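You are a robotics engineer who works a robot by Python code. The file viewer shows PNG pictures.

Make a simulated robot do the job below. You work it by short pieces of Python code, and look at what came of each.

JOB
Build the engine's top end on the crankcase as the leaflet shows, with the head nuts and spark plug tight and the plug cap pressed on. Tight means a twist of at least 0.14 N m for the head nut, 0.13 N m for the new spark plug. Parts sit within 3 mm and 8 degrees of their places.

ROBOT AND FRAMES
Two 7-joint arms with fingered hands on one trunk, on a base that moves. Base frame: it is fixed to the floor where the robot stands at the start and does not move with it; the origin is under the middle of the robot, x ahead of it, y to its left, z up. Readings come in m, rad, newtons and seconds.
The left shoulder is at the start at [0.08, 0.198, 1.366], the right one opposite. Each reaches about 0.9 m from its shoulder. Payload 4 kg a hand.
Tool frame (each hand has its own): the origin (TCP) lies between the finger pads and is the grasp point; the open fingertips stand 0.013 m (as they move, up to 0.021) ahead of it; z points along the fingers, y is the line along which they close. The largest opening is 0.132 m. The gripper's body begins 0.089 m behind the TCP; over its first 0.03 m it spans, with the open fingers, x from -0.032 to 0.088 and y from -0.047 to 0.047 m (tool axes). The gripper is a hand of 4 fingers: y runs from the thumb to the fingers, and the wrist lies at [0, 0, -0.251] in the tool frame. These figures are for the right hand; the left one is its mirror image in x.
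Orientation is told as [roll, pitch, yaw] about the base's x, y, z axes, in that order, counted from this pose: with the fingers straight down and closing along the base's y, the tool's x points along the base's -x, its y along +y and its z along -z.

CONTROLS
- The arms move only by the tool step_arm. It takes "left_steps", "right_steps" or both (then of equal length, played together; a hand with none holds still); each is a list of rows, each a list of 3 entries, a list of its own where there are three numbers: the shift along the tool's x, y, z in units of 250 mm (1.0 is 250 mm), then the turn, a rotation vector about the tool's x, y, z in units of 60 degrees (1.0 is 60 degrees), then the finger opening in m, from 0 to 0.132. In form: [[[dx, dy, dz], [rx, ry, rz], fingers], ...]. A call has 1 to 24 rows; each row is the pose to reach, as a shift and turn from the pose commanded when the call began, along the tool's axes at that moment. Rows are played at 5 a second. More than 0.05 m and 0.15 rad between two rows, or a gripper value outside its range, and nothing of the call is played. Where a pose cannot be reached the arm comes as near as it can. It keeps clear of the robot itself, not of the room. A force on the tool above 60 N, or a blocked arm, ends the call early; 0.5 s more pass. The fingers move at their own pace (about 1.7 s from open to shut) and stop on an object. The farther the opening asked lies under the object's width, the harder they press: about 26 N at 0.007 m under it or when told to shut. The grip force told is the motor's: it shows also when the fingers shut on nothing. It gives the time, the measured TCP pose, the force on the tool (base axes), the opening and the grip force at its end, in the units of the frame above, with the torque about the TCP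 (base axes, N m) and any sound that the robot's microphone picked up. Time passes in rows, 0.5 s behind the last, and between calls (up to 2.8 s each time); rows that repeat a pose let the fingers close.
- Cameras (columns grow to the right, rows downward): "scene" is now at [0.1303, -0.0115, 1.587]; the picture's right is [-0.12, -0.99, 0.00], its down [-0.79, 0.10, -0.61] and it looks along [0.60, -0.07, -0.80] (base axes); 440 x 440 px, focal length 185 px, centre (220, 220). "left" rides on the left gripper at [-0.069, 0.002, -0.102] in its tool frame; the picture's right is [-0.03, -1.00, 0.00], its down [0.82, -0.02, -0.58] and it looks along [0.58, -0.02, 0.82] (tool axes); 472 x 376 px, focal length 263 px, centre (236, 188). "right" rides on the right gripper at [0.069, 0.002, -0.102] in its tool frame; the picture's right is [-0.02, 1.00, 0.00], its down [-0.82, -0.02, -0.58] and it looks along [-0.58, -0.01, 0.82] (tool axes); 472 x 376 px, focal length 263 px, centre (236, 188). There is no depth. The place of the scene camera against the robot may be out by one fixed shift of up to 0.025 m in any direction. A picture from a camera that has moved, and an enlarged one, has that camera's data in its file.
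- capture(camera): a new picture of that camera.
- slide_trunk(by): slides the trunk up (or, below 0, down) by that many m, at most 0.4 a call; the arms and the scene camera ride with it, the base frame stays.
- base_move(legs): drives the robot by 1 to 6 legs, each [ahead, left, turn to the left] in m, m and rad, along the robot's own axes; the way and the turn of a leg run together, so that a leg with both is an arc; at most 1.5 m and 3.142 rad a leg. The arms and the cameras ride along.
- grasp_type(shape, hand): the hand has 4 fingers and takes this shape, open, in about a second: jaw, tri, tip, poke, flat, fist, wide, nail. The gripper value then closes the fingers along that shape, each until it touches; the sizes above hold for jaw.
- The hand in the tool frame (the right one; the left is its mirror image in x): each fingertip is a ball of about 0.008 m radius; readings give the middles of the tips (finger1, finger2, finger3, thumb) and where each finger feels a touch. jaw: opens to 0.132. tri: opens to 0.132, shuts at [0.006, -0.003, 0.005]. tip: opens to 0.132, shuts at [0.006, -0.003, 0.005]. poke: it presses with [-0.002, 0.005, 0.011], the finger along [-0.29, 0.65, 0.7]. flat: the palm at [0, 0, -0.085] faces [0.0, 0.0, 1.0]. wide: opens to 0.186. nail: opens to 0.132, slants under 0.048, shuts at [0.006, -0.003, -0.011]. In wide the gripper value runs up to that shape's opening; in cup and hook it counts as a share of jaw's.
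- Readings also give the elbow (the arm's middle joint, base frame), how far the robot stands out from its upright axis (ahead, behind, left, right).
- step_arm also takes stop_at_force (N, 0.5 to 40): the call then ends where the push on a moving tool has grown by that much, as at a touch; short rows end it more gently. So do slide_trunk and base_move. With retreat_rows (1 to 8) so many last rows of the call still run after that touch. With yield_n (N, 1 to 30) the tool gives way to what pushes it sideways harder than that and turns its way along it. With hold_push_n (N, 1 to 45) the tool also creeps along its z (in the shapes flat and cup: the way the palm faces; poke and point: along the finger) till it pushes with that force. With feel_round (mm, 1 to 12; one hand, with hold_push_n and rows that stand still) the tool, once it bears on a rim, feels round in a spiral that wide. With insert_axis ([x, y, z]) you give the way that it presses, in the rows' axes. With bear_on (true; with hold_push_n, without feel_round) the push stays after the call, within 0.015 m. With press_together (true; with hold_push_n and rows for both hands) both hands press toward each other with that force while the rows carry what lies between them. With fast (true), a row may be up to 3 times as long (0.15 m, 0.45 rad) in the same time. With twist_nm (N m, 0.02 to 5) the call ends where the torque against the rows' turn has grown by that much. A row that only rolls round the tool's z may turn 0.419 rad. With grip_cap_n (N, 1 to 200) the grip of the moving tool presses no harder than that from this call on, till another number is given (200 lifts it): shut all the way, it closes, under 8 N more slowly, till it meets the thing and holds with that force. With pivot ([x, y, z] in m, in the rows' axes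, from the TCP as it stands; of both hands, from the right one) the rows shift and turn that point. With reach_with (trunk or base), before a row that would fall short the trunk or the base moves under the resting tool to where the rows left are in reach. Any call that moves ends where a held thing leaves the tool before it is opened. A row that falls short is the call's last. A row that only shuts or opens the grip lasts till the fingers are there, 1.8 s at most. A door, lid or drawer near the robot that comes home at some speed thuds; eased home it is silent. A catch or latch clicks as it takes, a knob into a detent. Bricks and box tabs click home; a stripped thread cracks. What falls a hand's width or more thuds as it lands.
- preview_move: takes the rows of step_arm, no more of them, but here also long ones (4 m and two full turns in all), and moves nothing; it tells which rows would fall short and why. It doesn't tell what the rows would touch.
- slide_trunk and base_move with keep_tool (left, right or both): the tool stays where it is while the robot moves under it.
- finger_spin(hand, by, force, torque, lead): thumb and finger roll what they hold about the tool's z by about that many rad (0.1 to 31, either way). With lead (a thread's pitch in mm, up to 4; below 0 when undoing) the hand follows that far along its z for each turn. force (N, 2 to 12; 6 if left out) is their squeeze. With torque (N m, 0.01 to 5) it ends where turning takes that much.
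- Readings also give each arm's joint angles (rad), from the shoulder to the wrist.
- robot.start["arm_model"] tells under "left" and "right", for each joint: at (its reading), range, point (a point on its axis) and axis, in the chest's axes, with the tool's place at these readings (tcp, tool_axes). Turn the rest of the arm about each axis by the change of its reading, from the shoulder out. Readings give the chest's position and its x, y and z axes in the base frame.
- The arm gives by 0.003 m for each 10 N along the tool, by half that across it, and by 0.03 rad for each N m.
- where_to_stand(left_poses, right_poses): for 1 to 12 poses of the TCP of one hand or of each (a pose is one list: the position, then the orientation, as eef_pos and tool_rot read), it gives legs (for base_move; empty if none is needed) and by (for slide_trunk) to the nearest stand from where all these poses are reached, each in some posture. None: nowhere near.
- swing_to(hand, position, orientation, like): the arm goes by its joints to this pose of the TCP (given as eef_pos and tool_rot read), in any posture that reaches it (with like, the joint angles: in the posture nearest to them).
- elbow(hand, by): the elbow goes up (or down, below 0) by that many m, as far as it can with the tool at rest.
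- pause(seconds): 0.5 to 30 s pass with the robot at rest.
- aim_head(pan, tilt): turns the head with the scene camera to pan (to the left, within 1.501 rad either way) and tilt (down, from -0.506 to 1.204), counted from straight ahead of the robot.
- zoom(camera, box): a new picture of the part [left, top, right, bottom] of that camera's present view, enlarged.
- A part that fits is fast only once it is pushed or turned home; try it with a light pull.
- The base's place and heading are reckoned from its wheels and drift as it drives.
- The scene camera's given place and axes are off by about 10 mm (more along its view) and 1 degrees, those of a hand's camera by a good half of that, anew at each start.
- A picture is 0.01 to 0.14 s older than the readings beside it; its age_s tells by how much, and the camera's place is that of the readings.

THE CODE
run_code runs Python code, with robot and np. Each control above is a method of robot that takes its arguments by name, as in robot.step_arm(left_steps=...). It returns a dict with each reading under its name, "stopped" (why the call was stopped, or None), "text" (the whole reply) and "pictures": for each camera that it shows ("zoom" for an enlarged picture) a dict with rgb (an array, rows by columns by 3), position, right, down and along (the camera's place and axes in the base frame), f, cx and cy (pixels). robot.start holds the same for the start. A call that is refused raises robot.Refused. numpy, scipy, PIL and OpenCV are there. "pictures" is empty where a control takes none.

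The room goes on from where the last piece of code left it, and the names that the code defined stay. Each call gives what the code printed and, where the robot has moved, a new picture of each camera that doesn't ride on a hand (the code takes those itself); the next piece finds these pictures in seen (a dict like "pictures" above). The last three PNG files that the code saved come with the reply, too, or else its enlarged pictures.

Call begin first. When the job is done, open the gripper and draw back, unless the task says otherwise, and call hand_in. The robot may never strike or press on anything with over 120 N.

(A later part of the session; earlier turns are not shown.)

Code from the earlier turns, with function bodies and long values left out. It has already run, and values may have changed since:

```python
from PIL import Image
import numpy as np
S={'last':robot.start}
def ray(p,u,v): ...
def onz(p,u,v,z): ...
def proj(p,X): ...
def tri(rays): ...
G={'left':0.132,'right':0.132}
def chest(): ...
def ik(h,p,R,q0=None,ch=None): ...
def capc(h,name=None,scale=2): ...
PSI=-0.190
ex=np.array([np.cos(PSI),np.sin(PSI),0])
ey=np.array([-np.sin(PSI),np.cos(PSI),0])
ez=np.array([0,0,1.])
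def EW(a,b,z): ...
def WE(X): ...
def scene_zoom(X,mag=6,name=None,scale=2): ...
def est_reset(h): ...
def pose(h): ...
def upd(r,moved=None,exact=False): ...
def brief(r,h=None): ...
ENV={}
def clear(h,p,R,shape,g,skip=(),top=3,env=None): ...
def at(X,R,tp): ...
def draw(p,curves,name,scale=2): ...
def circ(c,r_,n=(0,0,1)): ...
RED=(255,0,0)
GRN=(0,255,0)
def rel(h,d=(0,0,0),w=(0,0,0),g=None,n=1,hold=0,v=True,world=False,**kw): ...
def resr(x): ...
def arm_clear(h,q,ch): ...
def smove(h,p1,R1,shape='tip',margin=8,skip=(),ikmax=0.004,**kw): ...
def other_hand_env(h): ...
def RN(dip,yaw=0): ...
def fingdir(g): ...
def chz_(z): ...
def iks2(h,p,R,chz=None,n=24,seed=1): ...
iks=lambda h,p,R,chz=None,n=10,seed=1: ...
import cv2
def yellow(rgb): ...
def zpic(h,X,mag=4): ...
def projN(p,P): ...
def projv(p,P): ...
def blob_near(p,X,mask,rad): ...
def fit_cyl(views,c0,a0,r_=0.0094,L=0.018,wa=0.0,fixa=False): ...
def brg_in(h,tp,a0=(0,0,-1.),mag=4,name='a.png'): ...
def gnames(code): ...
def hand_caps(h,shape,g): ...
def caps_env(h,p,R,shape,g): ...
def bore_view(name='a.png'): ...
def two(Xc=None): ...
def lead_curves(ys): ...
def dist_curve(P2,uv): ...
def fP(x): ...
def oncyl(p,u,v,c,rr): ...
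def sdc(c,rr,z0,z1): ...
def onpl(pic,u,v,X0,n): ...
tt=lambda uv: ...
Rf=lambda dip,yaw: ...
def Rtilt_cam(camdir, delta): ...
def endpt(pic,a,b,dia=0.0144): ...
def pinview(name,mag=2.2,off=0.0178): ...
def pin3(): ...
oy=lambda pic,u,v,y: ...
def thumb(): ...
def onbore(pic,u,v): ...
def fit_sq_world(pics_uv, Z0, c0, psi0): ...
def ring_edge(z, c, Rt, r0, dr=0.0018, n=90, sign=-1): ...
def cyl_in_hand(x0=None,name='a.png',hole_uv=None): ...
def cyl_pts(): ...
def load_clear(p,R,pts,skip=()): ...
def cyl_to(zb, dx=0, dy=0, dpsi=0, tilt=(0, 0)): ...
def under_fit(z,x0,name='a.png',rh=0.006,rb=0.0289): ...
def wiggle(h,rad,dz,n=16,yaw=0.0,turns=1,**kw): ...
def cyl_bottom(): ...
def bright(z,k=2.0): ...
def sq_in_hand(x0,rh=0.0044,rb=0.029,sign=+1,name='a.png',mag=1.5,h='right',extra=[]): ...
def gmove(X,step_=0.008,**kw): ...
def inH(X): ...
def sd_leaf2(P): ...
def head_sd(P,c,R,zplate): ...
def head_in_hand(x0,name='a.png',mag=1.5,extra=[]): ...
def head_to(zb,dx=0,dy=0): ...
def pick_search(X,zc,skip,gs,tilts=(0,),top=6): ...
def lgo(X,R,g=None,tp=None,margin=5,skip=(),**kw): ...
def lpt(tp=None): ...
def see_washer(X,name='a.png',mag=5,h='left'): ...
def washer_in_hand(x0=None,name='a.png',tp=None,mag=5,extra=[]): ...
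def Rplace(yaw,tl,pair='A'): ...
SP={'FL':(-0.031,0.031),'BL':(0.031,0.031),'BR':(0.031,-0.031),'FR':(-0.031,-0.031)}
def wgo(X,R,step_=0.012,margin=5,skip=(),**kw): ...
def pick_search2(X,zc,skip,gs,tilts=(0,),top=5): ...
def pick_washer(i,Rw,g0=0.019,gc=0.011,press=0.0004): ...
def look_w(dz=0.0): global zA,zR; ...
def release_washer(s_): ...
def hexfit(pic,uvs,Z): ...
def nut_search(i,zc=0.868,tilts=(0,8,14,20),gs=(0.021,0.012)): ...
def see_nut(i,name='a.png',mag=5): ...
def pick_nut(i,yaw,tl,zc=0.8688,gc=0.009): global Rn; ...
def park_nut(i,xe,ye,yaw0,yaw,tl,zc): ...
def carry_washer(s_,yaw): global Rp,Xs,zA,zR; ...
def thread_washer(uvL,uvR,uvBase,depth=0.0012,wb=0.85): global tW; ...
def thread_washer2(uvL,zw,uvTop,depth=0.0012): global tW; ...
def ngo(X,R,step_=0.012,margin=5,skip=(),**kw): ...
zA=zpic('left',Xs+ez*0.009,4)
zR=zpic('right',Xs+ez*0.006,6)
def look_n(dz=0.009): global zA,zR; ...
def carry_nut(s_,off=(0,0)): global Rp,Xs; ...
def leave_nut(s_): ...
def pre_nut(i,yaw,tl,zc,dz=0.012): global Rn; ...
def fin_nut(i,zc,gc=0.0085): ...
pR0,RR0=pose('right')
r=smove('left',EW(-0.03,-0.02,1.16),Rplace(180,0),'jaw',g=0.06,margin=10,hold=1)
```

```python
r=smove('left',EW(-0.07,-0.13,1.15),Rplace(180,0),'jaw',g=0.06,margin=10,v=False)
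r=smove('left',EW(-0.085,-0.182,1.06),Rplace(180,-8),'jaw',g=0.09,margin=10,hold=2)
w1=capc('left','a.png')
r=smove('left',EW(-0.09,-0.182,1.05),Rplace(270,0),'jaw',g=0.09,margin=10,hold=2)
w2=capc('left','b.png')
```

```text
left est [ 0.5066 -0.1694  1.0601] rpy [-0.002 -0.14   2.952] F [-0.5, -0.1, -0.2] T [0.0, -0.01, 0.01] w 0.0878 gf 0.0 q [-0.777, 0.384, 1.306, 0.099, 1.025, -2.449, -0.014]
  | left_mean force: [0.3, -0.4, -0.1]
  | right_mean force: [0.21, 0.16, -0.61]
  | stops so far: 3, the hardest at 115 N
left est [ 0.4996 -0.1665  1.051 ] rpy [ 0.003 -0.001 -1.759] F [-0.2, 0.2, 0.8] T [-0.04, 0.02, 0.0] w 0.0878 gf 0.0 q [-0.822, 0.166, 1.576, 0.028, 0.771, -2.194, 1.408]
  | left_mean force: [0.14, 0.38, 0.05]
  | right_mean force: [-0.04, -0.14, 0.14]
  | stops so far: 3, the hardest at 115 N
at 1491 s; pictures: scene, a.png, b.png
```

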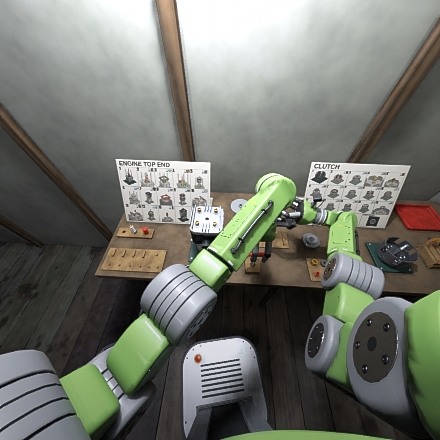

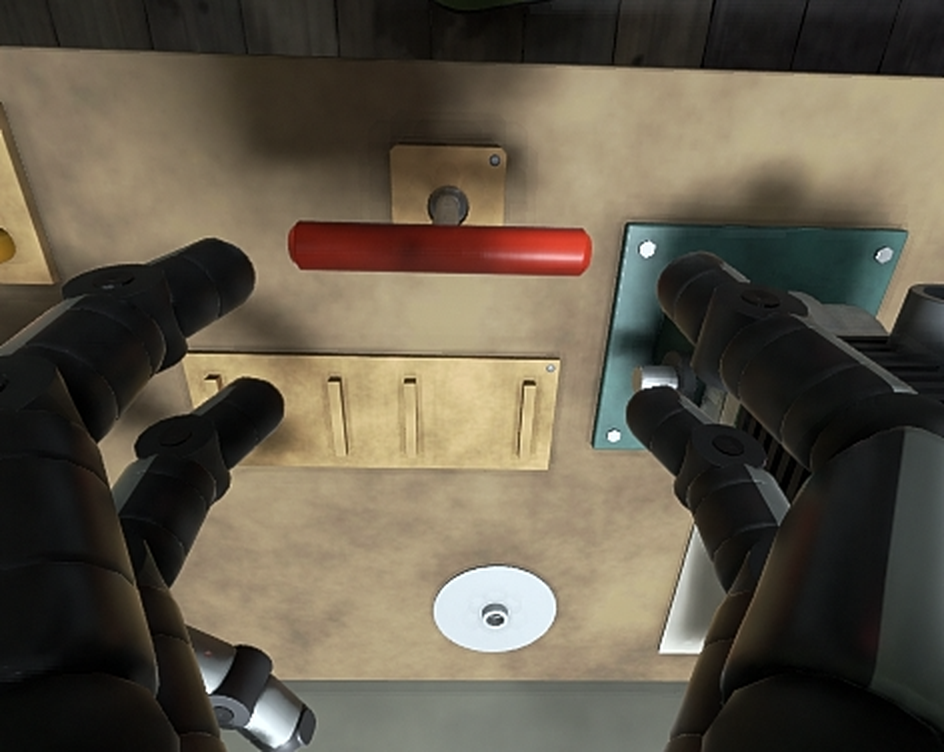

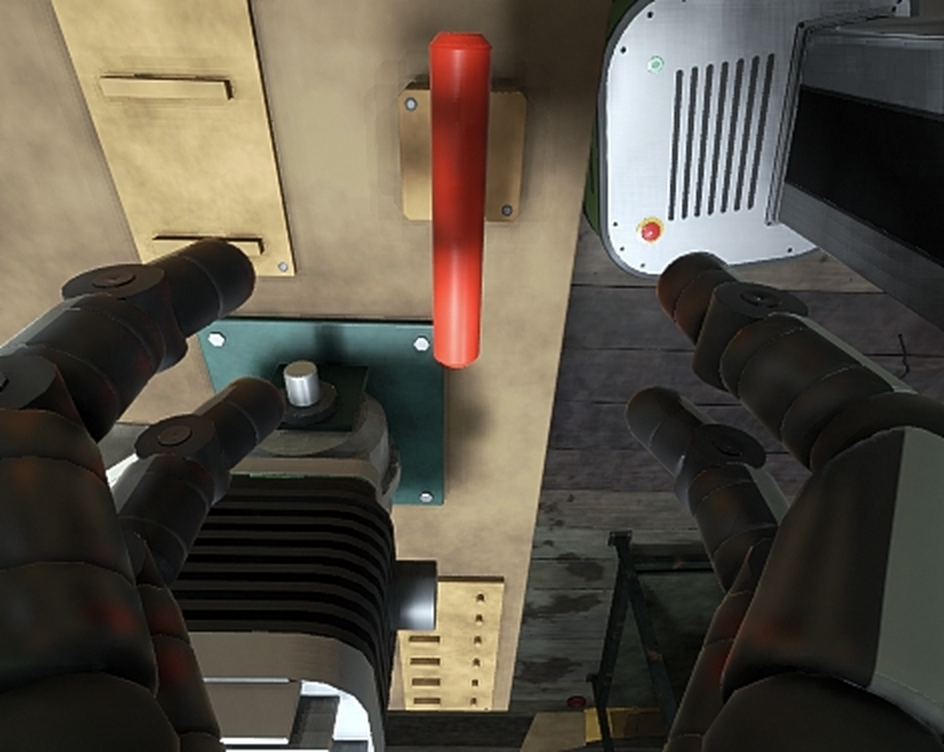

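```python
from scipy.optimize import least_squares
def red_contour(p,up=4):
    im=np.asarray(p['rgb']).astype(np.float32);im=cv2.resize(im,None,fx=up,fy=up,interpolation=cv2.INTER_LINEAR)
    m=((im[...,0]>1.75*im[...,1])&(im[...,0]>45)).astype(np.uint8)
    m=cv2.morphologyEx(m,cv2.MORPH_CLOSE,np.ones((9,9),np.uint8))
    cs,_=cv2.findContours(m,cv2.RETR_EXTERNAL,cv2.CHAIN_APPROX_NONE);c=max(cs,key=cv2.contourArea)[:,0,:].astype(float)
    return (c[::12]+0.5)/up
def rays_of(p,uv):
    d=p['along'][None]+((uv[:,0]-p['cx'])/p['f'])[:,None]*p['right'][None]+((uv[:,1]-p['cy'])/p['f'])[:,None]*p['down'][None]
    return np.array(p['position']),d/np.linalg.norm(d,axis=1)[:,None]
def sd_ccyl(P,c,a,r,hl,ch=0.002):
    Q=P-c;t=Q@a;rr=np.linalg.norm(Q-t[...,None]*a,axis=-1)
    return np.maximum(np.maximum(rr-r,np.abs(t)-hl),(rr-r+np.abs(t)-hl+ch)/np.sqrt(2))
RS=[rays_of({k:np.array(v) if k!='rgb' else v for k,v in w.items() if k in('along','right','down','position','cx','cy','f')},red_contour(w)) for w in (w1,w2)]
ts=np.linspace(0.12,0.28,400)
def res(x):
    c=x[:3];a=np.array([np.cos(x[3]),np.sin(x[3]),x[4]]);a/=np.linalg.norm(a)
    return np.concatenate([sd_ccyl(o+ts[None,:,None]*d[:,None,:],c,a,x[5],x[6]).min(1) for o,d in RS])*1000
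s=least_squares(res,[*EW(-0.088,-0.188,0.975),PSI+np.pi/2,0,0.0085,0.055],loss='soft_l1',f_scale=0.3,x_scale=[1e-3]*3+[.01,.01,1e-3,1e-3])
x=s.x;print(WE(x[:3]),np.degrees(x[3]-PSI),x[4:],np.std(s.fun))
WH=x[:3].copy()
print(WE(onz(w1,448/2,205/2,0.885)),WE(onz(w1,448/2,205/2,0.89)))
print(tri([ray(w1,495/2,160/2),ray(w2,507/2,210/2)]))
```

```text
[-0.0905 -0.1899  0.9733] 90.1967421014146 [0.0226 0.0086 0.0549] 0.30634326024876835
[-0.0928 -0.1897  0.885 ] [-0.0936 -0.1896  0.89  ]
(array([ 0.4794, -0.1467,  0.8797]), [2.7278180945508914e-05, 2.727818094549096e-05])
at 1491 s; pictures: none, as the robot has not moved
```

```python
for a,b,rr,nm in hand_caps('left','jaw',0.017): print(nm,np.round(a,4),np.round(b,4),rr)
RW=Rplace(270.2,0)
r=smove('left',WH+ez*0.04,RW,'jaw',g=0.04,margin=5,skip=('wrench',),hold=2,v=False)
r=smove('left',WH+ez*0.004,RW,'jaw',g=0.04,margin=5,skip=('wrench',),hold=2,step_=0.006,stop_at_force=3)
print(r['left_fingertips'])
w3=capc('left','a.png')
p,R=pose('left')
o,d=rays_of({k:np.array(v) for k,v in w3.items() if k in('along','right','down','position','cx','cy','f')},red_contour(w3))
draw(w3,[(np.array([WH-ey*0.055,WH+ey*0.055]),GRN),(WH[None],GRN)],'a.png')
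```

```text
prox [-0.018  0.032 -0.097] [-0.018   0.0494 -0.0459] 0.0135
mid [-0.018   0.0494 -0.0459] [-0.018   0.0317 -0.0123] 0.0098
dist [-0.018   0.0317 -0.0123] [-0.018   0.0165  0.005 ] 0.008
prox [-0.018 -0.032 -0.097] [-0.018  -0.0494 -0.0459] 0.0135
mid [-0.018  -0.0494 -0.0459] [-0.018  -0.0317 -0.0123] 0.0098
dist [-0.018  -0.0317 -0.0123] [-0.018  -0.0165  0.005 ] 0.008
prox [ 0.018  0.032 -0.097] [ 0.018   0.0494 -0.0459] 0.0135
mid [ 0.018   0.0494 -0.0459] [ 0.018   0.0317 -0.0123] 0.0098
dist [ 0.018   0.0317 -0.0123] [0.018  0.0165 0.005 ] 0.008
prox [ 0.018 -0.032 -0.097] [ 0.018  -0.0494 -0.0459] 0.0135
mid [ 0.018  -0.0494 -0.0459] [ 0.018  -0.0317 -0.0123] 0.0098
dist [ 0.018  -0.0317 -0.0123] [ 0.018  -0.0165  0.005 ] 0.008
palm [-0.02  -0.035 -0.098] [-0.02   0.035 -0.098] 0.013
palm [ 0.    -0.035 -0.098] [ 0.     0.035 -0.098] 0.013
palm [ 0.02  -0.035 -0.098] [ 0.02   0.035 -0.098] 0.013
body [ 0.    -0.016 -0.122] [ 0.     0.016 -0.122] 0.034
wrist [ 0.    0.   -0.14] [ 0.   0.  -0.2] 0.036
wrist2 [ 0.     0.    -0.251] [ 0.    0.   -0.26] 0.052
cam [-0.069  0.    -0.104] [-0.078  0.    -0.125] 0.018
camarm [-0.03   0.    -0.125] [-0.07  0.   -0.12] 0.012
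box [ 0.048  0.    -0.112] [ 0.048  0.    -0.145] 0.015
left est [ 0.4994 -0.1745  0.9771] rpy [-0.002 -0.    -1.758] F [0.2, -0.7, 0.2] T [0.04, 0.03, -0.03] w 0.0393 gf 0.1 q [-0.827, 0.148, 1.395, 0.093, 0.668, -2.004, 1.306]
  | left_mean force: [0.14, 0.17, 0.38]
  | right_mean force: [0.2, 0.44, 0.22]
  | stops so far: 3, the hardest at 115 N
[[-0.018, 0.0273, 0.0062], [0.0177, 0.0284, 0.0052], [0.0181, -0.0281, 0.0052], [-0.0171, -0.0279, 0.006]]
at 1494 s; pictures: scene, a.png
```

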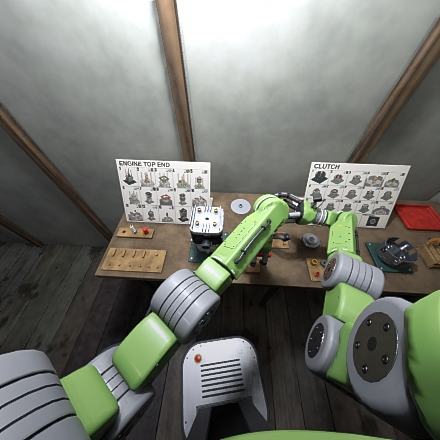

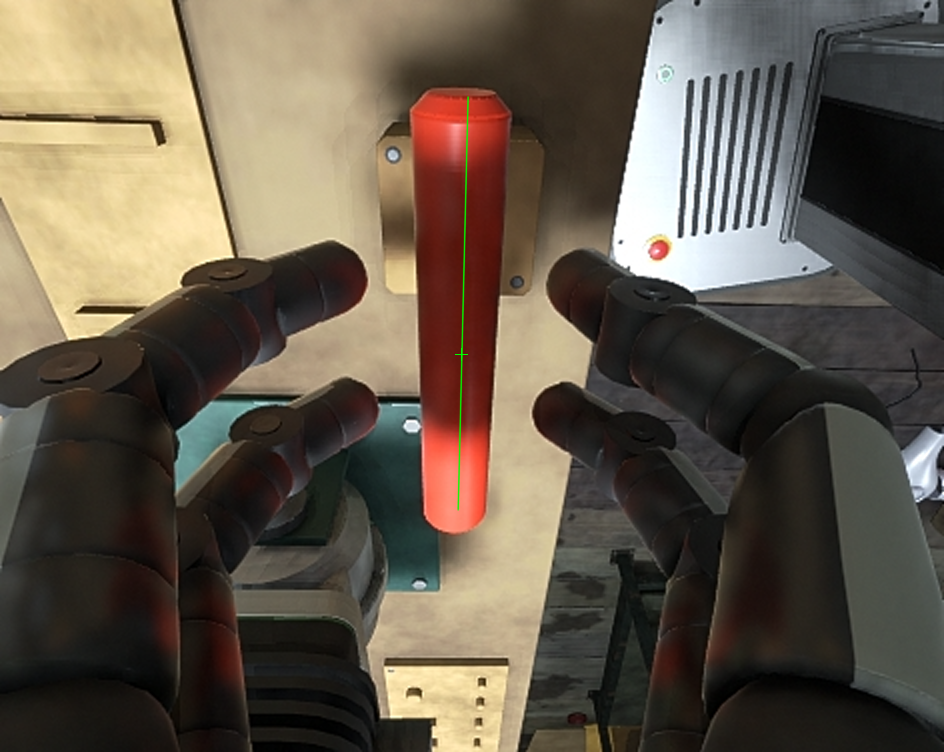

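```python
def fit_handle(w,c0,a0,rr=0.0086,hl=0.0549):
    o,d=rays_of({k:np.array(v) for k,v in w.items() if k in('along','right','down','position','cx','cy','f')},red_contour(w))
    ts=np.linspace(0.07,0.22,500)
    def res(x):
        a=np.array([np.cos(x[3]),np.sin(x[3]),x[4]]);a/=np.linalg.norm(a)
        return sd_ccyl(o+ts[None,:,None]*d[:,None,:],x[:3],a,rr,hl).min(1)*1000
    s=least_squares(res,[*c0,a0,0],loss='cauchy',f_scale=0.2,x_scale=[1e-3]*3+[.01,.01])
    p,R=np.array(w['tcp']),np.array(w['Rt']);x=s.x;a=np.array([np.cos(x[3]),np.sin(x[3]),x[4]])
    print('E',np.round(WE(x[:3]),4),'tool',np.round(R.T@(x[:3]-p),4),'axis',np.round(R.T@a,3),'rms',round(np.median(np.abs(s.fun)),3))
    return x
x=fit_handle(w3,WH,PSI+np.pi/2)
```

```text
E [-0.0895 -0.1905  0.9757] tool [-0.0015  0.0003  0.0012] axis [ 1.    -0.     0.002] rms 0.123
at 1494 s; pictures: none, as the robot has not moved
```

```python
r=rel('left',ez*0.003-ey*0.0005+ex*0.0003,n=3,world=True,g=0.026,hold=2,v=False)
r=rel('left',g=0.015,hold=4,grip_cap_n=6);print(r['left_fingertips'])
r=rel('left',g=0.009,hold=4,grip_cap_n=20);print(r['left_fingertips'])
w3=capc('left','a.png');x=fit_handle(w3,WH,PSI+np.pi/2)
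```

```text
left est [ 0.5001 -0.1745  0.9798] rpy [-0.004 -0.001 -1.76 ] F [0.7, -0.3, -0.7] T [0.03, -0.01, 0.01] w 0.018 gf 5.5 q [-0.829, 0.154, 1.4, 0.087, 0.674, -2.012, 1.311]
  | left_mean force: [-0.06, 0.16, -0.07]
  | left_touch: [[-0.0179, 0.0094, 0.0044], [0.0181, 0.0088, 0.0041], [0.0192, -0.0093, 0.0057], [-0.018, -0.0083, 0.0057]]
  | right_mean force: [0.01, 0.0, -0.01]
  | stops so far: 3, the hardest at 115 N
[[-0.0181, 0.0151, 0.0035], [0.0175, 0.0154, 0.0039], [0.0181, -0.0154, 0.0038], [-0.0185, -0.0146, 0.0048]]
left est [ 0.5002 -0.1744  0.9797] rpy [-0.004 -0.001 -1.76 ] F [0.8, -0.1, 0.2] T [0.05, -0.05, -0.02] w 0.0168 gf 20.2 q [-0.829, 0.154, 1.4, 0.087, 0.674, -2.012, 1.311]
  | left_mean force: [0.14, -0.09, 0.16]
  | left_touch: [[-0.0186, 0.0086, 0.0039], [0.0175, 0.0096, 0.004], [0.0182, -0.0086, 0.0039], [-0.0184, -0.0087, 0.0048]]
  | right_mean force: [-0.16, 0.03, -0.1]
  | stops so far: 3, the hardest at 115 N
[[-0.0182, 0.0141, 0.0039], [0.0183, 0.0145, 0.0043], [0.0183, -0.0145, 0.0041], [-0.0179, -0.014, 0.0035]]
E [-0.0889 -0.1898  0.9752] tool [-0.0006  0.0006  0.0044] axis [1.    0.009 0.001] rms 0.16
at 1498 s; pictures: scene, a.png
```

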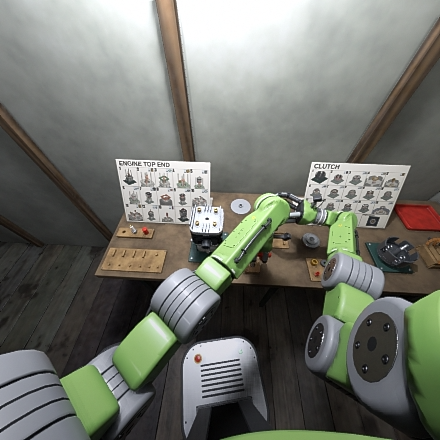

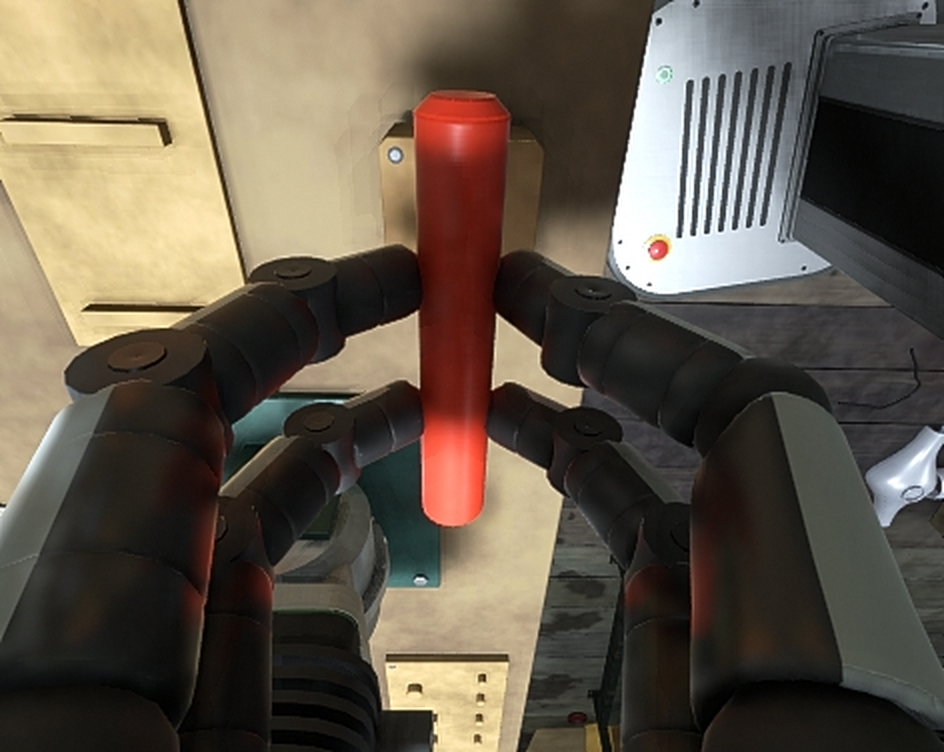

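```python
WGP=pose('left');WGP=(WGP[0].copy(),WGP[1].copy());wHold=w3
scr=[onz(w3,395/2,155/2,0.8797)];print(WE(scr[0]))
r=rel('left',[0,0,0.012],n=4,world=True,hold=2,stop_at_force=6)
r=rel('left',[0,0,0.07],n=10,world=True,hold=3)
print(r['left_fingertips'])
w4=capc('left','a.png');x=fit_handle(w4,WH+ez*0.082,PSI+np.pi/2)
z=scene_zoom(EW(-0.09,-0.19,0.96),4,'b.png')
```

```text
[-0.0656 -0.2141  0.8797]
left est [ 0.5002 -0.1746  0.9915] rpy [-0.005 -0.001 -1.76 ] F [0.3, -0.7, -1.0] T [0.0, 0.03, 0.0] w 0.0168 gf 19.9 q [-0.829, 0.157, 1.429, 0.073, 0.689, -2.042, 1.326]
  | left_mean force: [-0.34, 0.25, -1.36]
  | left_touch: [[-0.0175, 0.0087, 0.0038], [0.0181, 0.0093, 0.0034], [0.0181, -0.0094, 0.0037], [-0.0176, -0.0094, 0.0049]]
  | right_mean force: [0.03, 0.38, 0.19]
  | stops so far: 3, the hardest at 115 N
left est [ 0.5001 -0.1748  1.0619] rpy [-0.005 -0.001 -1.76 ] F [0.0, -0.1, -2.2] T [0.0, -0.02, 0.0] w 0.0168 gf 19.8 q [-0.829, 0.229, 1.539, 0.021, 0.806, -2.241, 1.447]
  | left_mean force: [0.29, 0.01, -1.3]
  | left_touch: [[-0.0182, 0.0089, 0.0052], [0.0177, 0.0089, 0.0039], [0.018, -0.0096, 0.0037], [-0.0178, -0.0081, 0.0051]]
  | right_mean force: [-0.05, -0.23, 0.25]
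  | stops so far: 3, the hardest at 115 N
[[-0.0182, 0.0141, 0.0039], [0.0183, 0.0145, 0.0043], [0.0183, -0.0145, 0.0041], [-0.0179, -0.014, 0.0035]]
E [-0.0887 -0.1899  1.0566] tool [-0.0002  0.0005  0.0055] axis [ 1.     0.007 -0.005] rms 0.151
at 1502 s; pictures: scene, a.png, b.png
```

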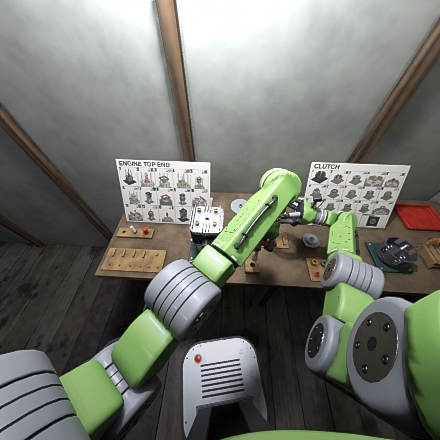

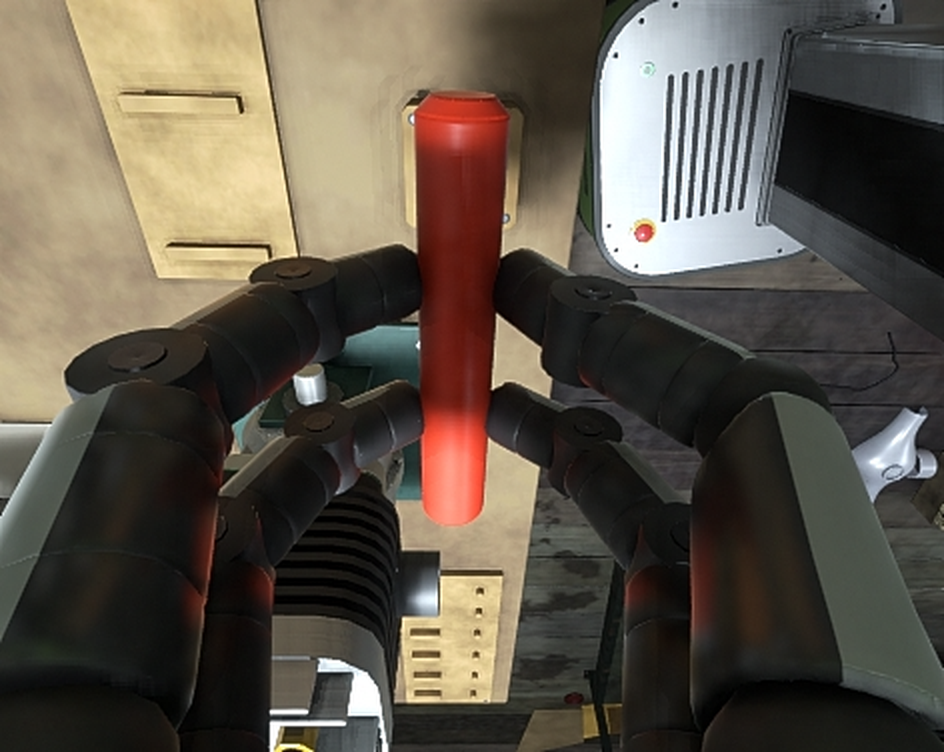

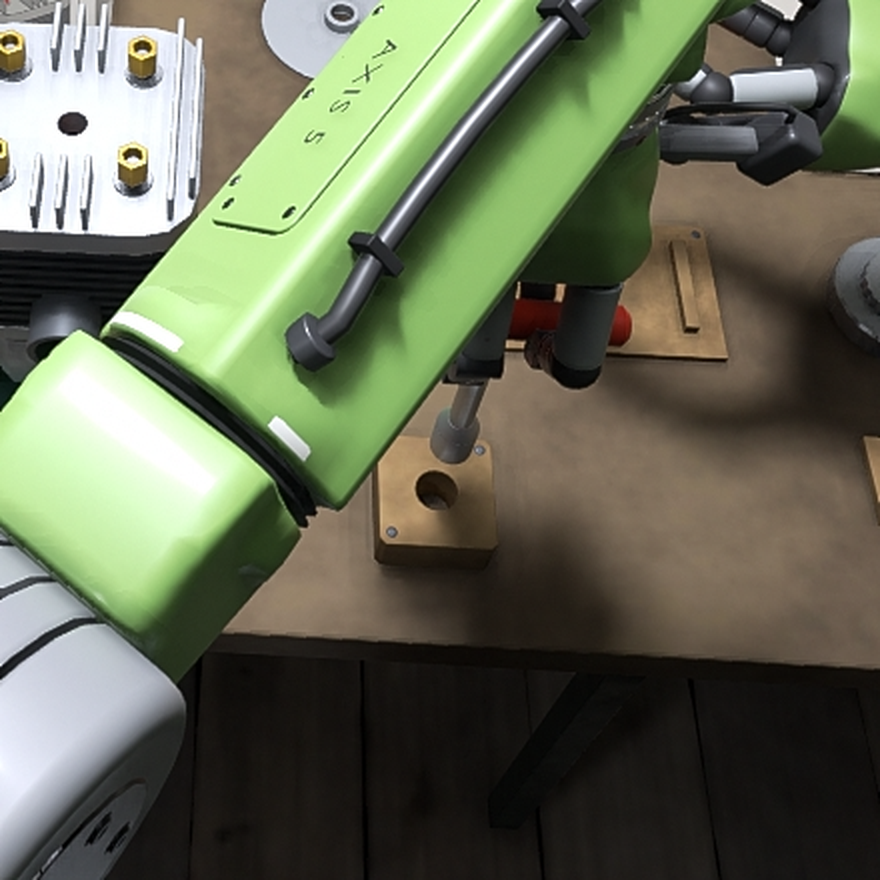

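```python
r=rel('left',[0,0,0.08],n=6,world=True,hold=1,v=False)
print(chest()[0])
r=robot.base_move(legs=[[-0.04,0,0]]);upd(r,'both');est_reset('left');est_reset('right')
print([l for l in r['text'].split('\n') if l.startswith(('robot x','chest p','trunk'))],r['stopped'])
r=robot.slide_trunk(by=float(1.425-chest()[0][2]));upd(r,'both');est_reset('left');est_reset('right')
print([l for l in r['text'].split('\n') if l.startswith(('robot x','chest p','trunk'))],r['stopped'])
brief(r)
ENV['rhand']=other_hand_env('left')
print(WE(pose('left')[0]),WE(pose('right')[0]))
for s_ in SP:
    print(s_,[(zz,np.round(ik('left',EW(*SP[s_],zz),Rplace(270,0),[-0.4,0,1.6,0.5,0.9,-2.5,1.2])[0][[2,5,6]],2).tolist(),round(ik('left',EW(*SP[s_],zz),Rplace(270,0),[-0.4,0,1.6,0.5,0.9,-2.5,1.2])[1],4)) for zz in (1.19,1.21,1.23)])
```

```text
[ 0.0847 -0.0028  1.3792]
['trunk travel left (down, up): [-0.789, 0.051]', 'robot x, y, heading: [0.0382, 0.0012, -0.001]', 'chest position: [0.0382, -0.0014, 1.3789]'] None
['trunk travel left (down, up): [-0.835, 0.005]', 'robot x, y, heading: [0.0386, 0.0012, -0.001]', 'chest position: [0.0443, -0.0039, 1.424]'] None
left est [ 0.4589 -0.176   1.1897] rpy [-0.003 -0.001 -1.758] F [0.7, 0.3, -1.7] T [-0.01, 0.02, 0.01] w 0.0168 gf 20.1 q [-0.834, 0.363, 1.573, 0.021, 1.03, -2.553, 1.677]
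right est [ 0.5946 -0.26    1.1355] rpy [-3.117  1.484  1.198] F [0.1, 0.1, 0.6] T [-0.03, -0.02, -0.04] w 0.031 gf 0.2 q [0.658, 0.124, 1.082, 0.098, 2.456, -2.34, 0.613]
  | left_touch: [[-0.0184, 0.0093, 0.0051], [0.0187, 0.0087, 0.0039], [0.0174, -0.0084, 0.0042], [-0.0182, -0.0084, 0.0053]]
  | stops so far: 3, the hardest at 115 N
[-0.1296 -0.1984  1.1897] [ 0.0196 -0.2553  1.1355]
FL [(1.19, [1.49, -2.65, 1.25], np.float64(0.0)), (1.21, [1.52, -2.7, 1.29], np.float64(0.0)), (1.23, [1.53, -2.76, 1.34], np.float64(0.0001))]
BL [(1.19, [1.07, -2.5, 1.11], np.float64(0.0002)), (1.21, [1.08, -2.54, 1.14], np.float64(0.0)), (1.23, [1.09, -2.59, 1.18], np.float64(0.0))]
BR [(1.19, [0.99, -2.45, 1.18], np.float64(0.0)), (1.21, [1.0, -2.5, 1.21], np.float64(0.0)), (1.23, [1.0, -2.54, 1.25], np.float64(0.0))]
FR [(1.19, [1.43, -2.61, 1.33], np.float64(0.0)), (1.21, [1.45, -2.65, 1.37], np.float64(0.0)), (1.23, [1.45, -2.72, 1.43], np.float64(0.0))]
at 1506 s; pictures: scene
```

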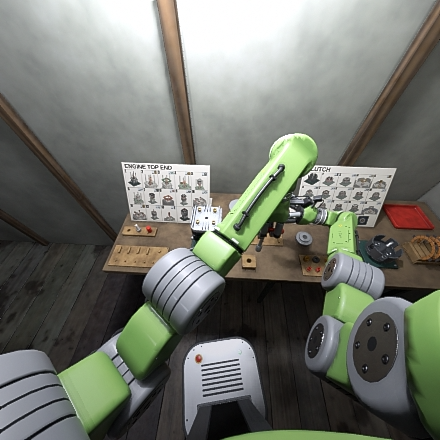

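```python
r=smove('left',EW(-0.10,-0.17,1.235),Rplace(270,0),'jaw',margin=10,skip=('wrench',),v=False,step_=0.015)
r=smove('left',EW(-0.02,-0.10,1.235),Rplace(270,0),'jaw',margin=10,skip=('wrench',),hold=2,step_=0.015)
tS=np.array([0,0,0.125])
z1=zpic('right',lpt(tS)+ez*0.01,4);draw(bright(z1,1.3),[(lpt(tS)[None],GRN),(circ(lpt(tS),0.0105),GRN)],'a.png')
pf=capc('right','b.png')
for tl in (30,45):
    R=Rplace(270,-tl);q,e=ik('left',EW(-0.02,-0.08,1.22),R);print(tl,np.round(R[:,2],2),np.round(q,2),e)
```

```text
left est [ 0.5852 -0.1006  1.2352] rpy [ 0.001 -0.001 -1.76 ] F [0.1, 0.0, -1.2] T [0.01, 0.01, 0.03] w 0.0168 gf 20.1 q [-0.569, 0.707, 1.176, 0.159, 1.21, -2.77, 1.593]
  | left_mean force: [0.06, 0.19, -1.38]
  | left_touch: [[-0.019, 0.0092, 0.0048], [0.0182, 0.0089, 0.0038], [0.0183, -0.0089, 0.0044], [-0.0184, -0.0092, 0.0052]]
  | right_mean force: [0.09, 0.34, -0.35]
  | stops so far: 3, the hardest at 115 N
30 [-0.09 -0.49 -0.87] [-0.3   0.4   1.32  0.34  1.55 -2.5   1.34] 2.9034307477580842e-05
45 [-0.13 -0.69 -0.71] [-0.2   0.3   1.3   0.4   1.72 -2.37  1.21] 1.8322988329917905e-06
at 1511 s; pictures: scene, a.png, b.png
```

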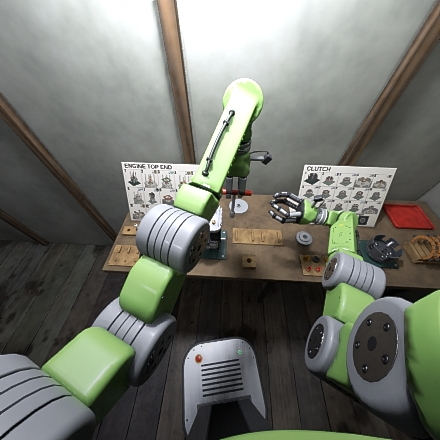

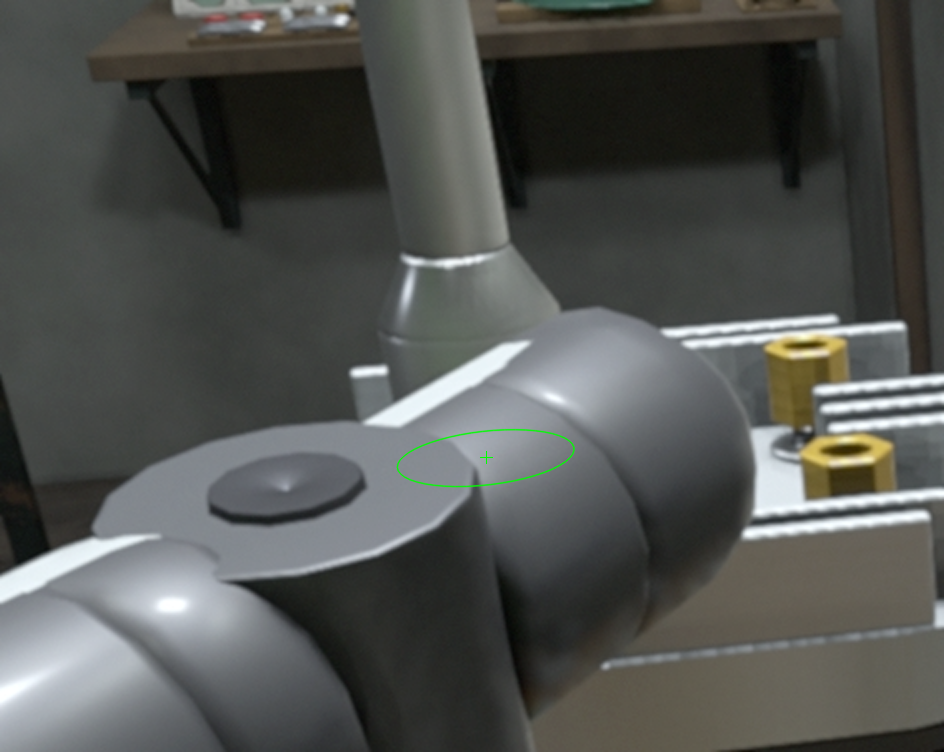

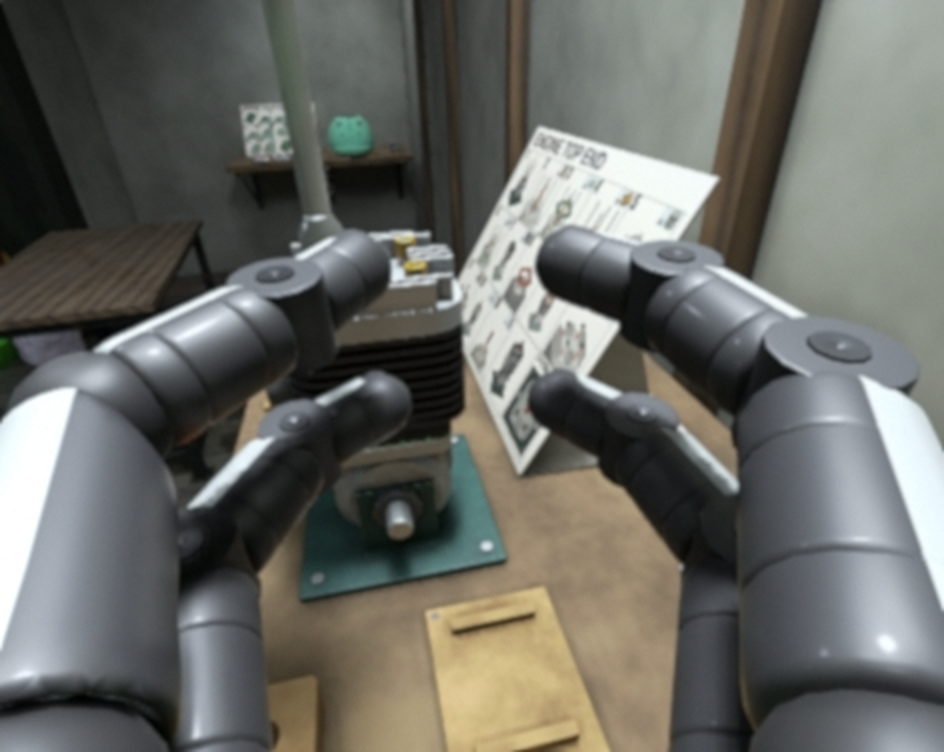

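```python
del ENV['rhand']
r=smove('right',EW(0,-0.17,1.075),RN(-5,0),'jaw',g=0.11,margin=10,hold=3,skip=('wrench',))
ENV['rhand']=other_hand_env('left')
r=smove('left',EW(0.0,-0.09,1.235),Rplace(270,0),'jaw',margin=10,skip=('wrench',),hold=2,step_=0.015,v=False)
z1=zpic('right',lpt(tS)+ez*0.01,4);draw(bright(z1,1.3),[(lpt(tS)[None],GRN),(circ(lpt(tS),0.0105),GRN)],'a.png')
R=Rplace(270,-50)
r=smove('left',at(EW(0,-0.09,1.135),R,tS),R,'jaw',margin=10,skip=('wrench',),hold=2,step_=0.012,astep=0.07)
z2=zpic('right',lpt(tS),5);draw(bright(z2,1.6),[(lpt(tS)[None],GRN)],'b.png')
```

```text
right est [ 0.5916 -0.172   1.0748] rpy [-3.118  1.483  1.404] F [-0.4, 0.0, -0.4] T [0.01, 0.01, 0.0] w 0.1086 gf 0.1 q [0.476, 0.213, 0.892, 0.105, 2.454, -2.389, 0.553]
  | left_mean force: [0.11, -0.23, -1.38]
  | left_touch: [[-0.0179, 0.0091, 0.0044], [0.0176, 0.0095, 0.0042], [0.0178, -0.0089, 0.0036], [-0.0181, -0.0097, 0.0052]]
  | right_mean force: [-0.1, 0.28, 0.05]
  | stops so far: 3, the hardest at 115 N
left est [0.6248 0.001  1.2152] rpy [ 0.    -0.869 -1.763] F [0.6, -0.2, -2.1] T [0.03, -0.02, -0.02] w 0.0168 gf 19.7 q [-0.01, 0.459, 1.265, 0.178, 1.885, -2.47, 1.107]
  | left_mean force: [-0.17, 0.1, -1.58]
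  | left_touch: [[-0.0183, 0.009, 0.0049], [0.0174, 0.0089, 0.004], [0.0173, -0.0095, 0.0053], [-0.0182, -0.0096, 0.0049]]
  | right_mean force: [0.19, -0.16, -0.24]
  | stops so far: 3, the hardest at 115 N
at 1517 s; pictures: scene, a.png, b.png
```

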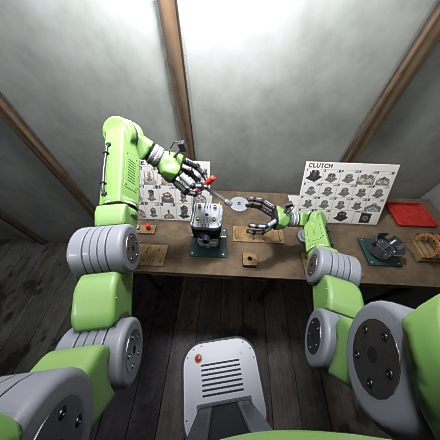

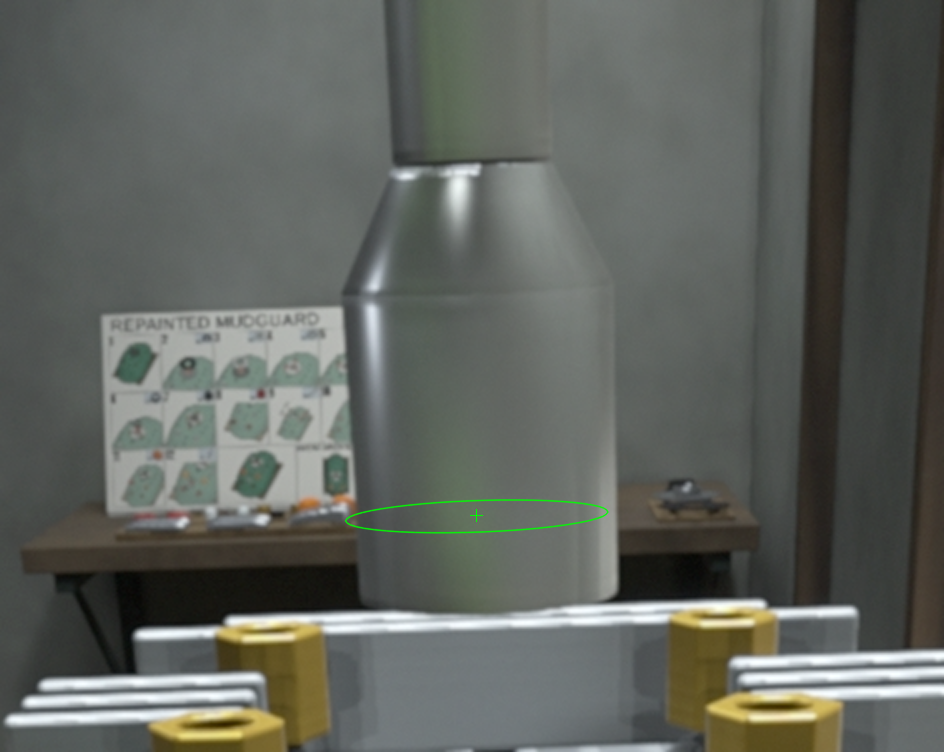

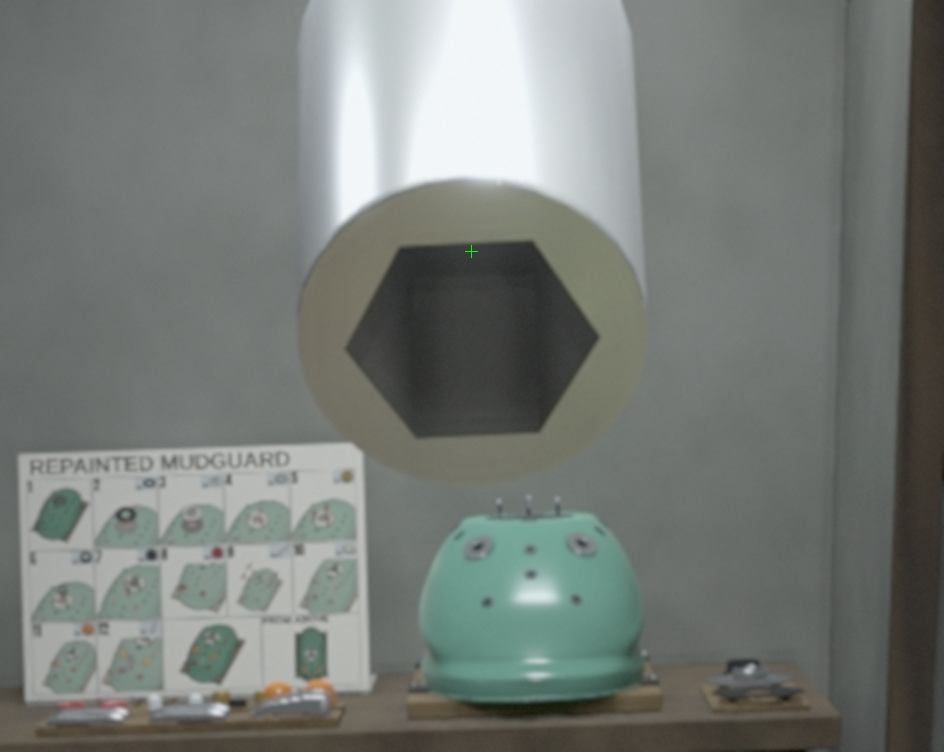

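```python
tS=np.array([0,0,0.1313])
def sgo(X,yaw,step_=0.012,astep=0.1,hold=2,**kw):
    R=Rplace(yaw,0)
    r=smove('left',at(X,R,tS),R,'jaw',margin=10,skip=('wrench',),hold=hold,step_=step_,astep=astep,v=False,**kw)
    print('sock',np.round(WE(lpt(tS)),4),'q',r['left_joint angles'],r.get('left_mean force'),round(chest()[0][2],3));return r
def look_s(s_,dz=0.002,nm=('a.png','b.png')):
    global zA,zR
    Xn=EW(*SP[s_],1.083)
    zR=zpic('right',Xn+ez*dz,6);draw(bright(zR,1.4),[(lpt(tS)[None],GRN),(Xn[None],RED)],nm[0])
    if len(nm)>1:
        zA=zpic('left',EW(0,0,1.08),2.0);draw(bright(zA,1.2),[(circ(EW(*SP[k],1.083),0.0043),RED) for k in SP],nm[1])
r=smove('left',at(EW(0,-0.05,1.11),Rplace(270,0),tS),Rplace(270,0),'jaw',margin=10,skip=('wrench',),step_=0.012,astep=0.07,v=False)
sgo(EW(*SP['BL'],1.105),270,hold=0)
sgo(EW(*SP['BL'],1.089),270,0.005)
look_s('BL')
```

```text
sock [0.0311 0.0299 1.106 ] q [-0.318, 0.866, 1.072, 0.089, 1.175, -2.726, 1.3] None 1.404
sock [0.0309 0.0313 1.0889] q [-0.314, 0.815, 1.068, 0.131, 1.15, -2.698, 1.279] [-0.13, -0.22, -1.18] 1.404
at 1524 s; pictures: scene, a.png, b.png
```

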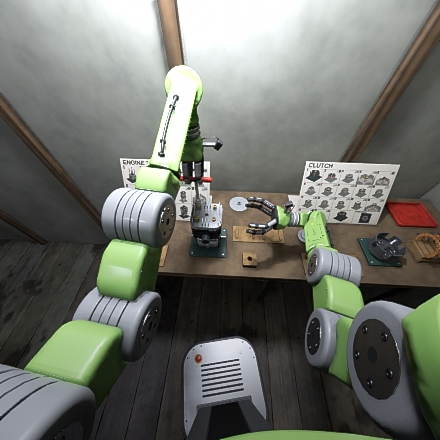

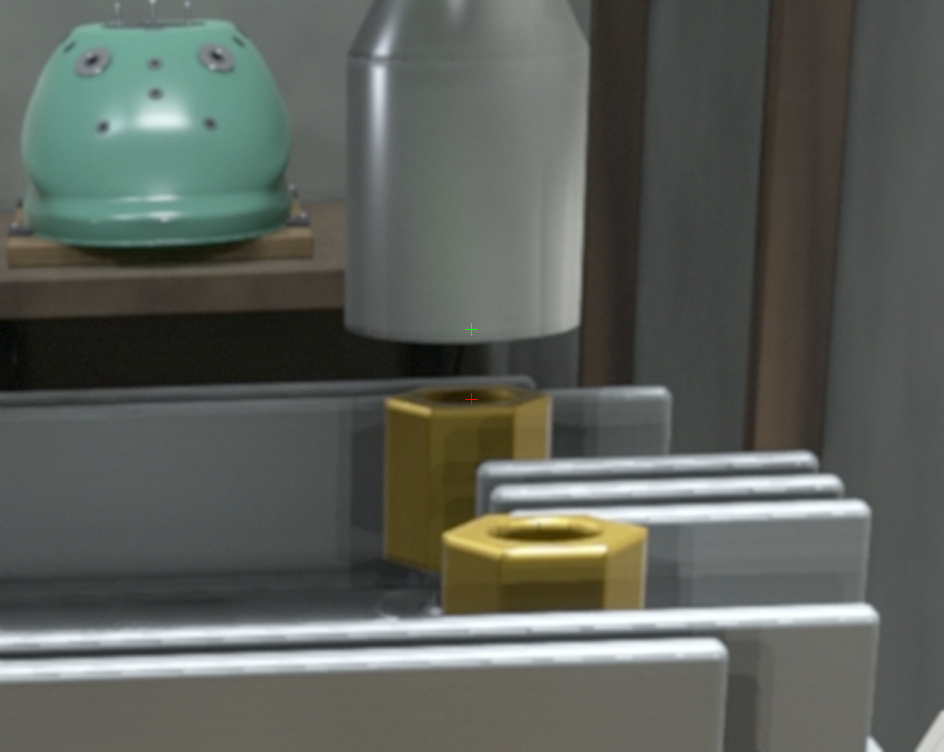

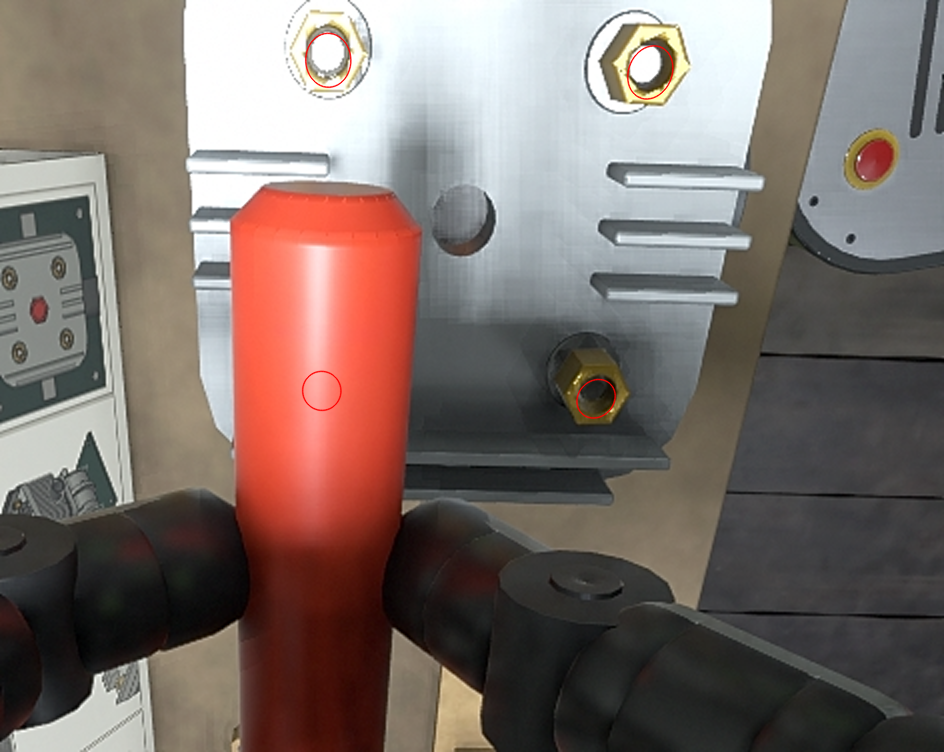

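```python
from scipy.ndimage import map_coordinates
def sock_x(z,Xc,dzs=(0.004,0.007,0.010,0.013,0.016),R_=0.0105,win=0.0022):
    # lateral offset (along the view's horizontal) of the socket's outline from Xc, in m
    im=cv2.GaussianBlur(np.asarray(z['rgb']).astype(np.float32),(0,0),1.0)
    v=Xc-np.array(z['position']);v[2]=0;v/=np.linalg.norm(v);u=np.cross(v,ez)
    ss=np.linspace(-win,win,89);out=[]
    for sg in (-1,1):
        prof=0
        for dz in dzs:
            uv=proj(z,Xc+ez*dz+(sg*R_+ss)[:,None]*u)
            pr=np.stack([map_coordinates(im[...,c],[uv[:,1]-0.5,uv[:,0]-0.5],order=1) for c in range(3)],1)
            prof=prof+np.linalg.norm(np.gradient(pr,axis=0),axis=1)
        k=np.argmax(prof);w=np.clip(prof-0.7*prof[k],0,None);w[np.abs(np.arange(89)-k)>8]=0
        out.append((ss*w).sum()/w.sum())
    return np.mean(out),out[1]-out[0]+2*R_,u
def nut_x(z,Xn,dzs=(-0.001,-0.002,-0.003),win=0.0105):
    im=np.asarray(z['rgb']).astype(np.float32)
    v=Xn-np.array(z['position']);v[2]=0;v/=np.linalg.norm(v);u=np.cross(v,ez)
    ss=np.linspace(-win,win,421);out=[]
    for dz in dzs:
        uv=proj(z,Xn+ez*dz+ss[:,None]*u)
        pr=np.stack([map_coordinates(im[...,c],[uv[:,1]-0.5,uv[:,0]-0.5],order=1) for c in range(3)],1)
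        y=(pr[:,0]-pr[:,2])/(pr[:,0]+pr[:,2]+1);i=np.where(y>0.15)[0]
        if len(i): out.append((ss[i[0]],ss[i[-1]]))
    o=np.median(out,0);return o.mean(),o[1]-o[0]
Xn=EW(*SP['BL'],1.083);Xc=EW(*SP['BL'],1.089)
print('nut',nut_x(zR,Xn))
cal=[(270,sock_x(zR,Xc)[:2],WE(lpt(tS)),zA)]
ims=[]
for yaw in (360,270,180,90):
    sgo(Xc,yaw,astep=0.14)
    look_s('BL');cal.append((yaw,sock_x(zR,Xc)[:2],WE(lpt(tS)),zA));ims.append(np.asarray(Image.open('a.png'))[::2,::2])
    print(yaw,np.round(cal[-1][1],5),'nut',np.round(nut_x(zR,Xn),5))
print(cal[0][:2])
Image.fromarray(np.vstack([np.hstack(ims[:2]),np.hstack(ims[2:])])).save('a.png')
```

```text
nut (np.float64(-0.0005000000000000004), np.float64(0.0149))
sock [0.0302 0.032  1.0892] q [-0.318, 0.85, 1.103, 0.016, 1.056, -2.594, 2.756] [-0.37, -0.16, -1.41] 1.404
360 [-0.0009  0.0187] nut [-0.0004  0.015 ]
sock [0.0307 0.0319 1.0882] q [-0.318, 0.808, 1.007, 0.23, 1.237, -2.803, 1.372] [0.07, 0.06, -1.74] 1.406
270 [0.0005 0.0187] nut [-0.0006  0.015 ]
sock [0.0306 0.03   1.0898] q [-0.319, 0.787, 0.997, 0.272, 1.26, -2.824, -0.182] [0.28, -0.11, -1.55] 1.411
180 [0.0012 0.0211] nut [-0.0004  0.015 ]
sock [0.0326 0.0313 1.0882] q [-0.318, 0.764, 0.988, 0.302, 1.246, -2.808, -1.768] [-0.14, 0.02, -1.23] 1.418
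90 [0.0011 0.0211] nut [-0.0005  0.0149]
(270, (np.float64(0.0001649480454780967), np.float64(0.018704648640804282)))
at 1536 s; pictures: scene, b.png, a.png
```

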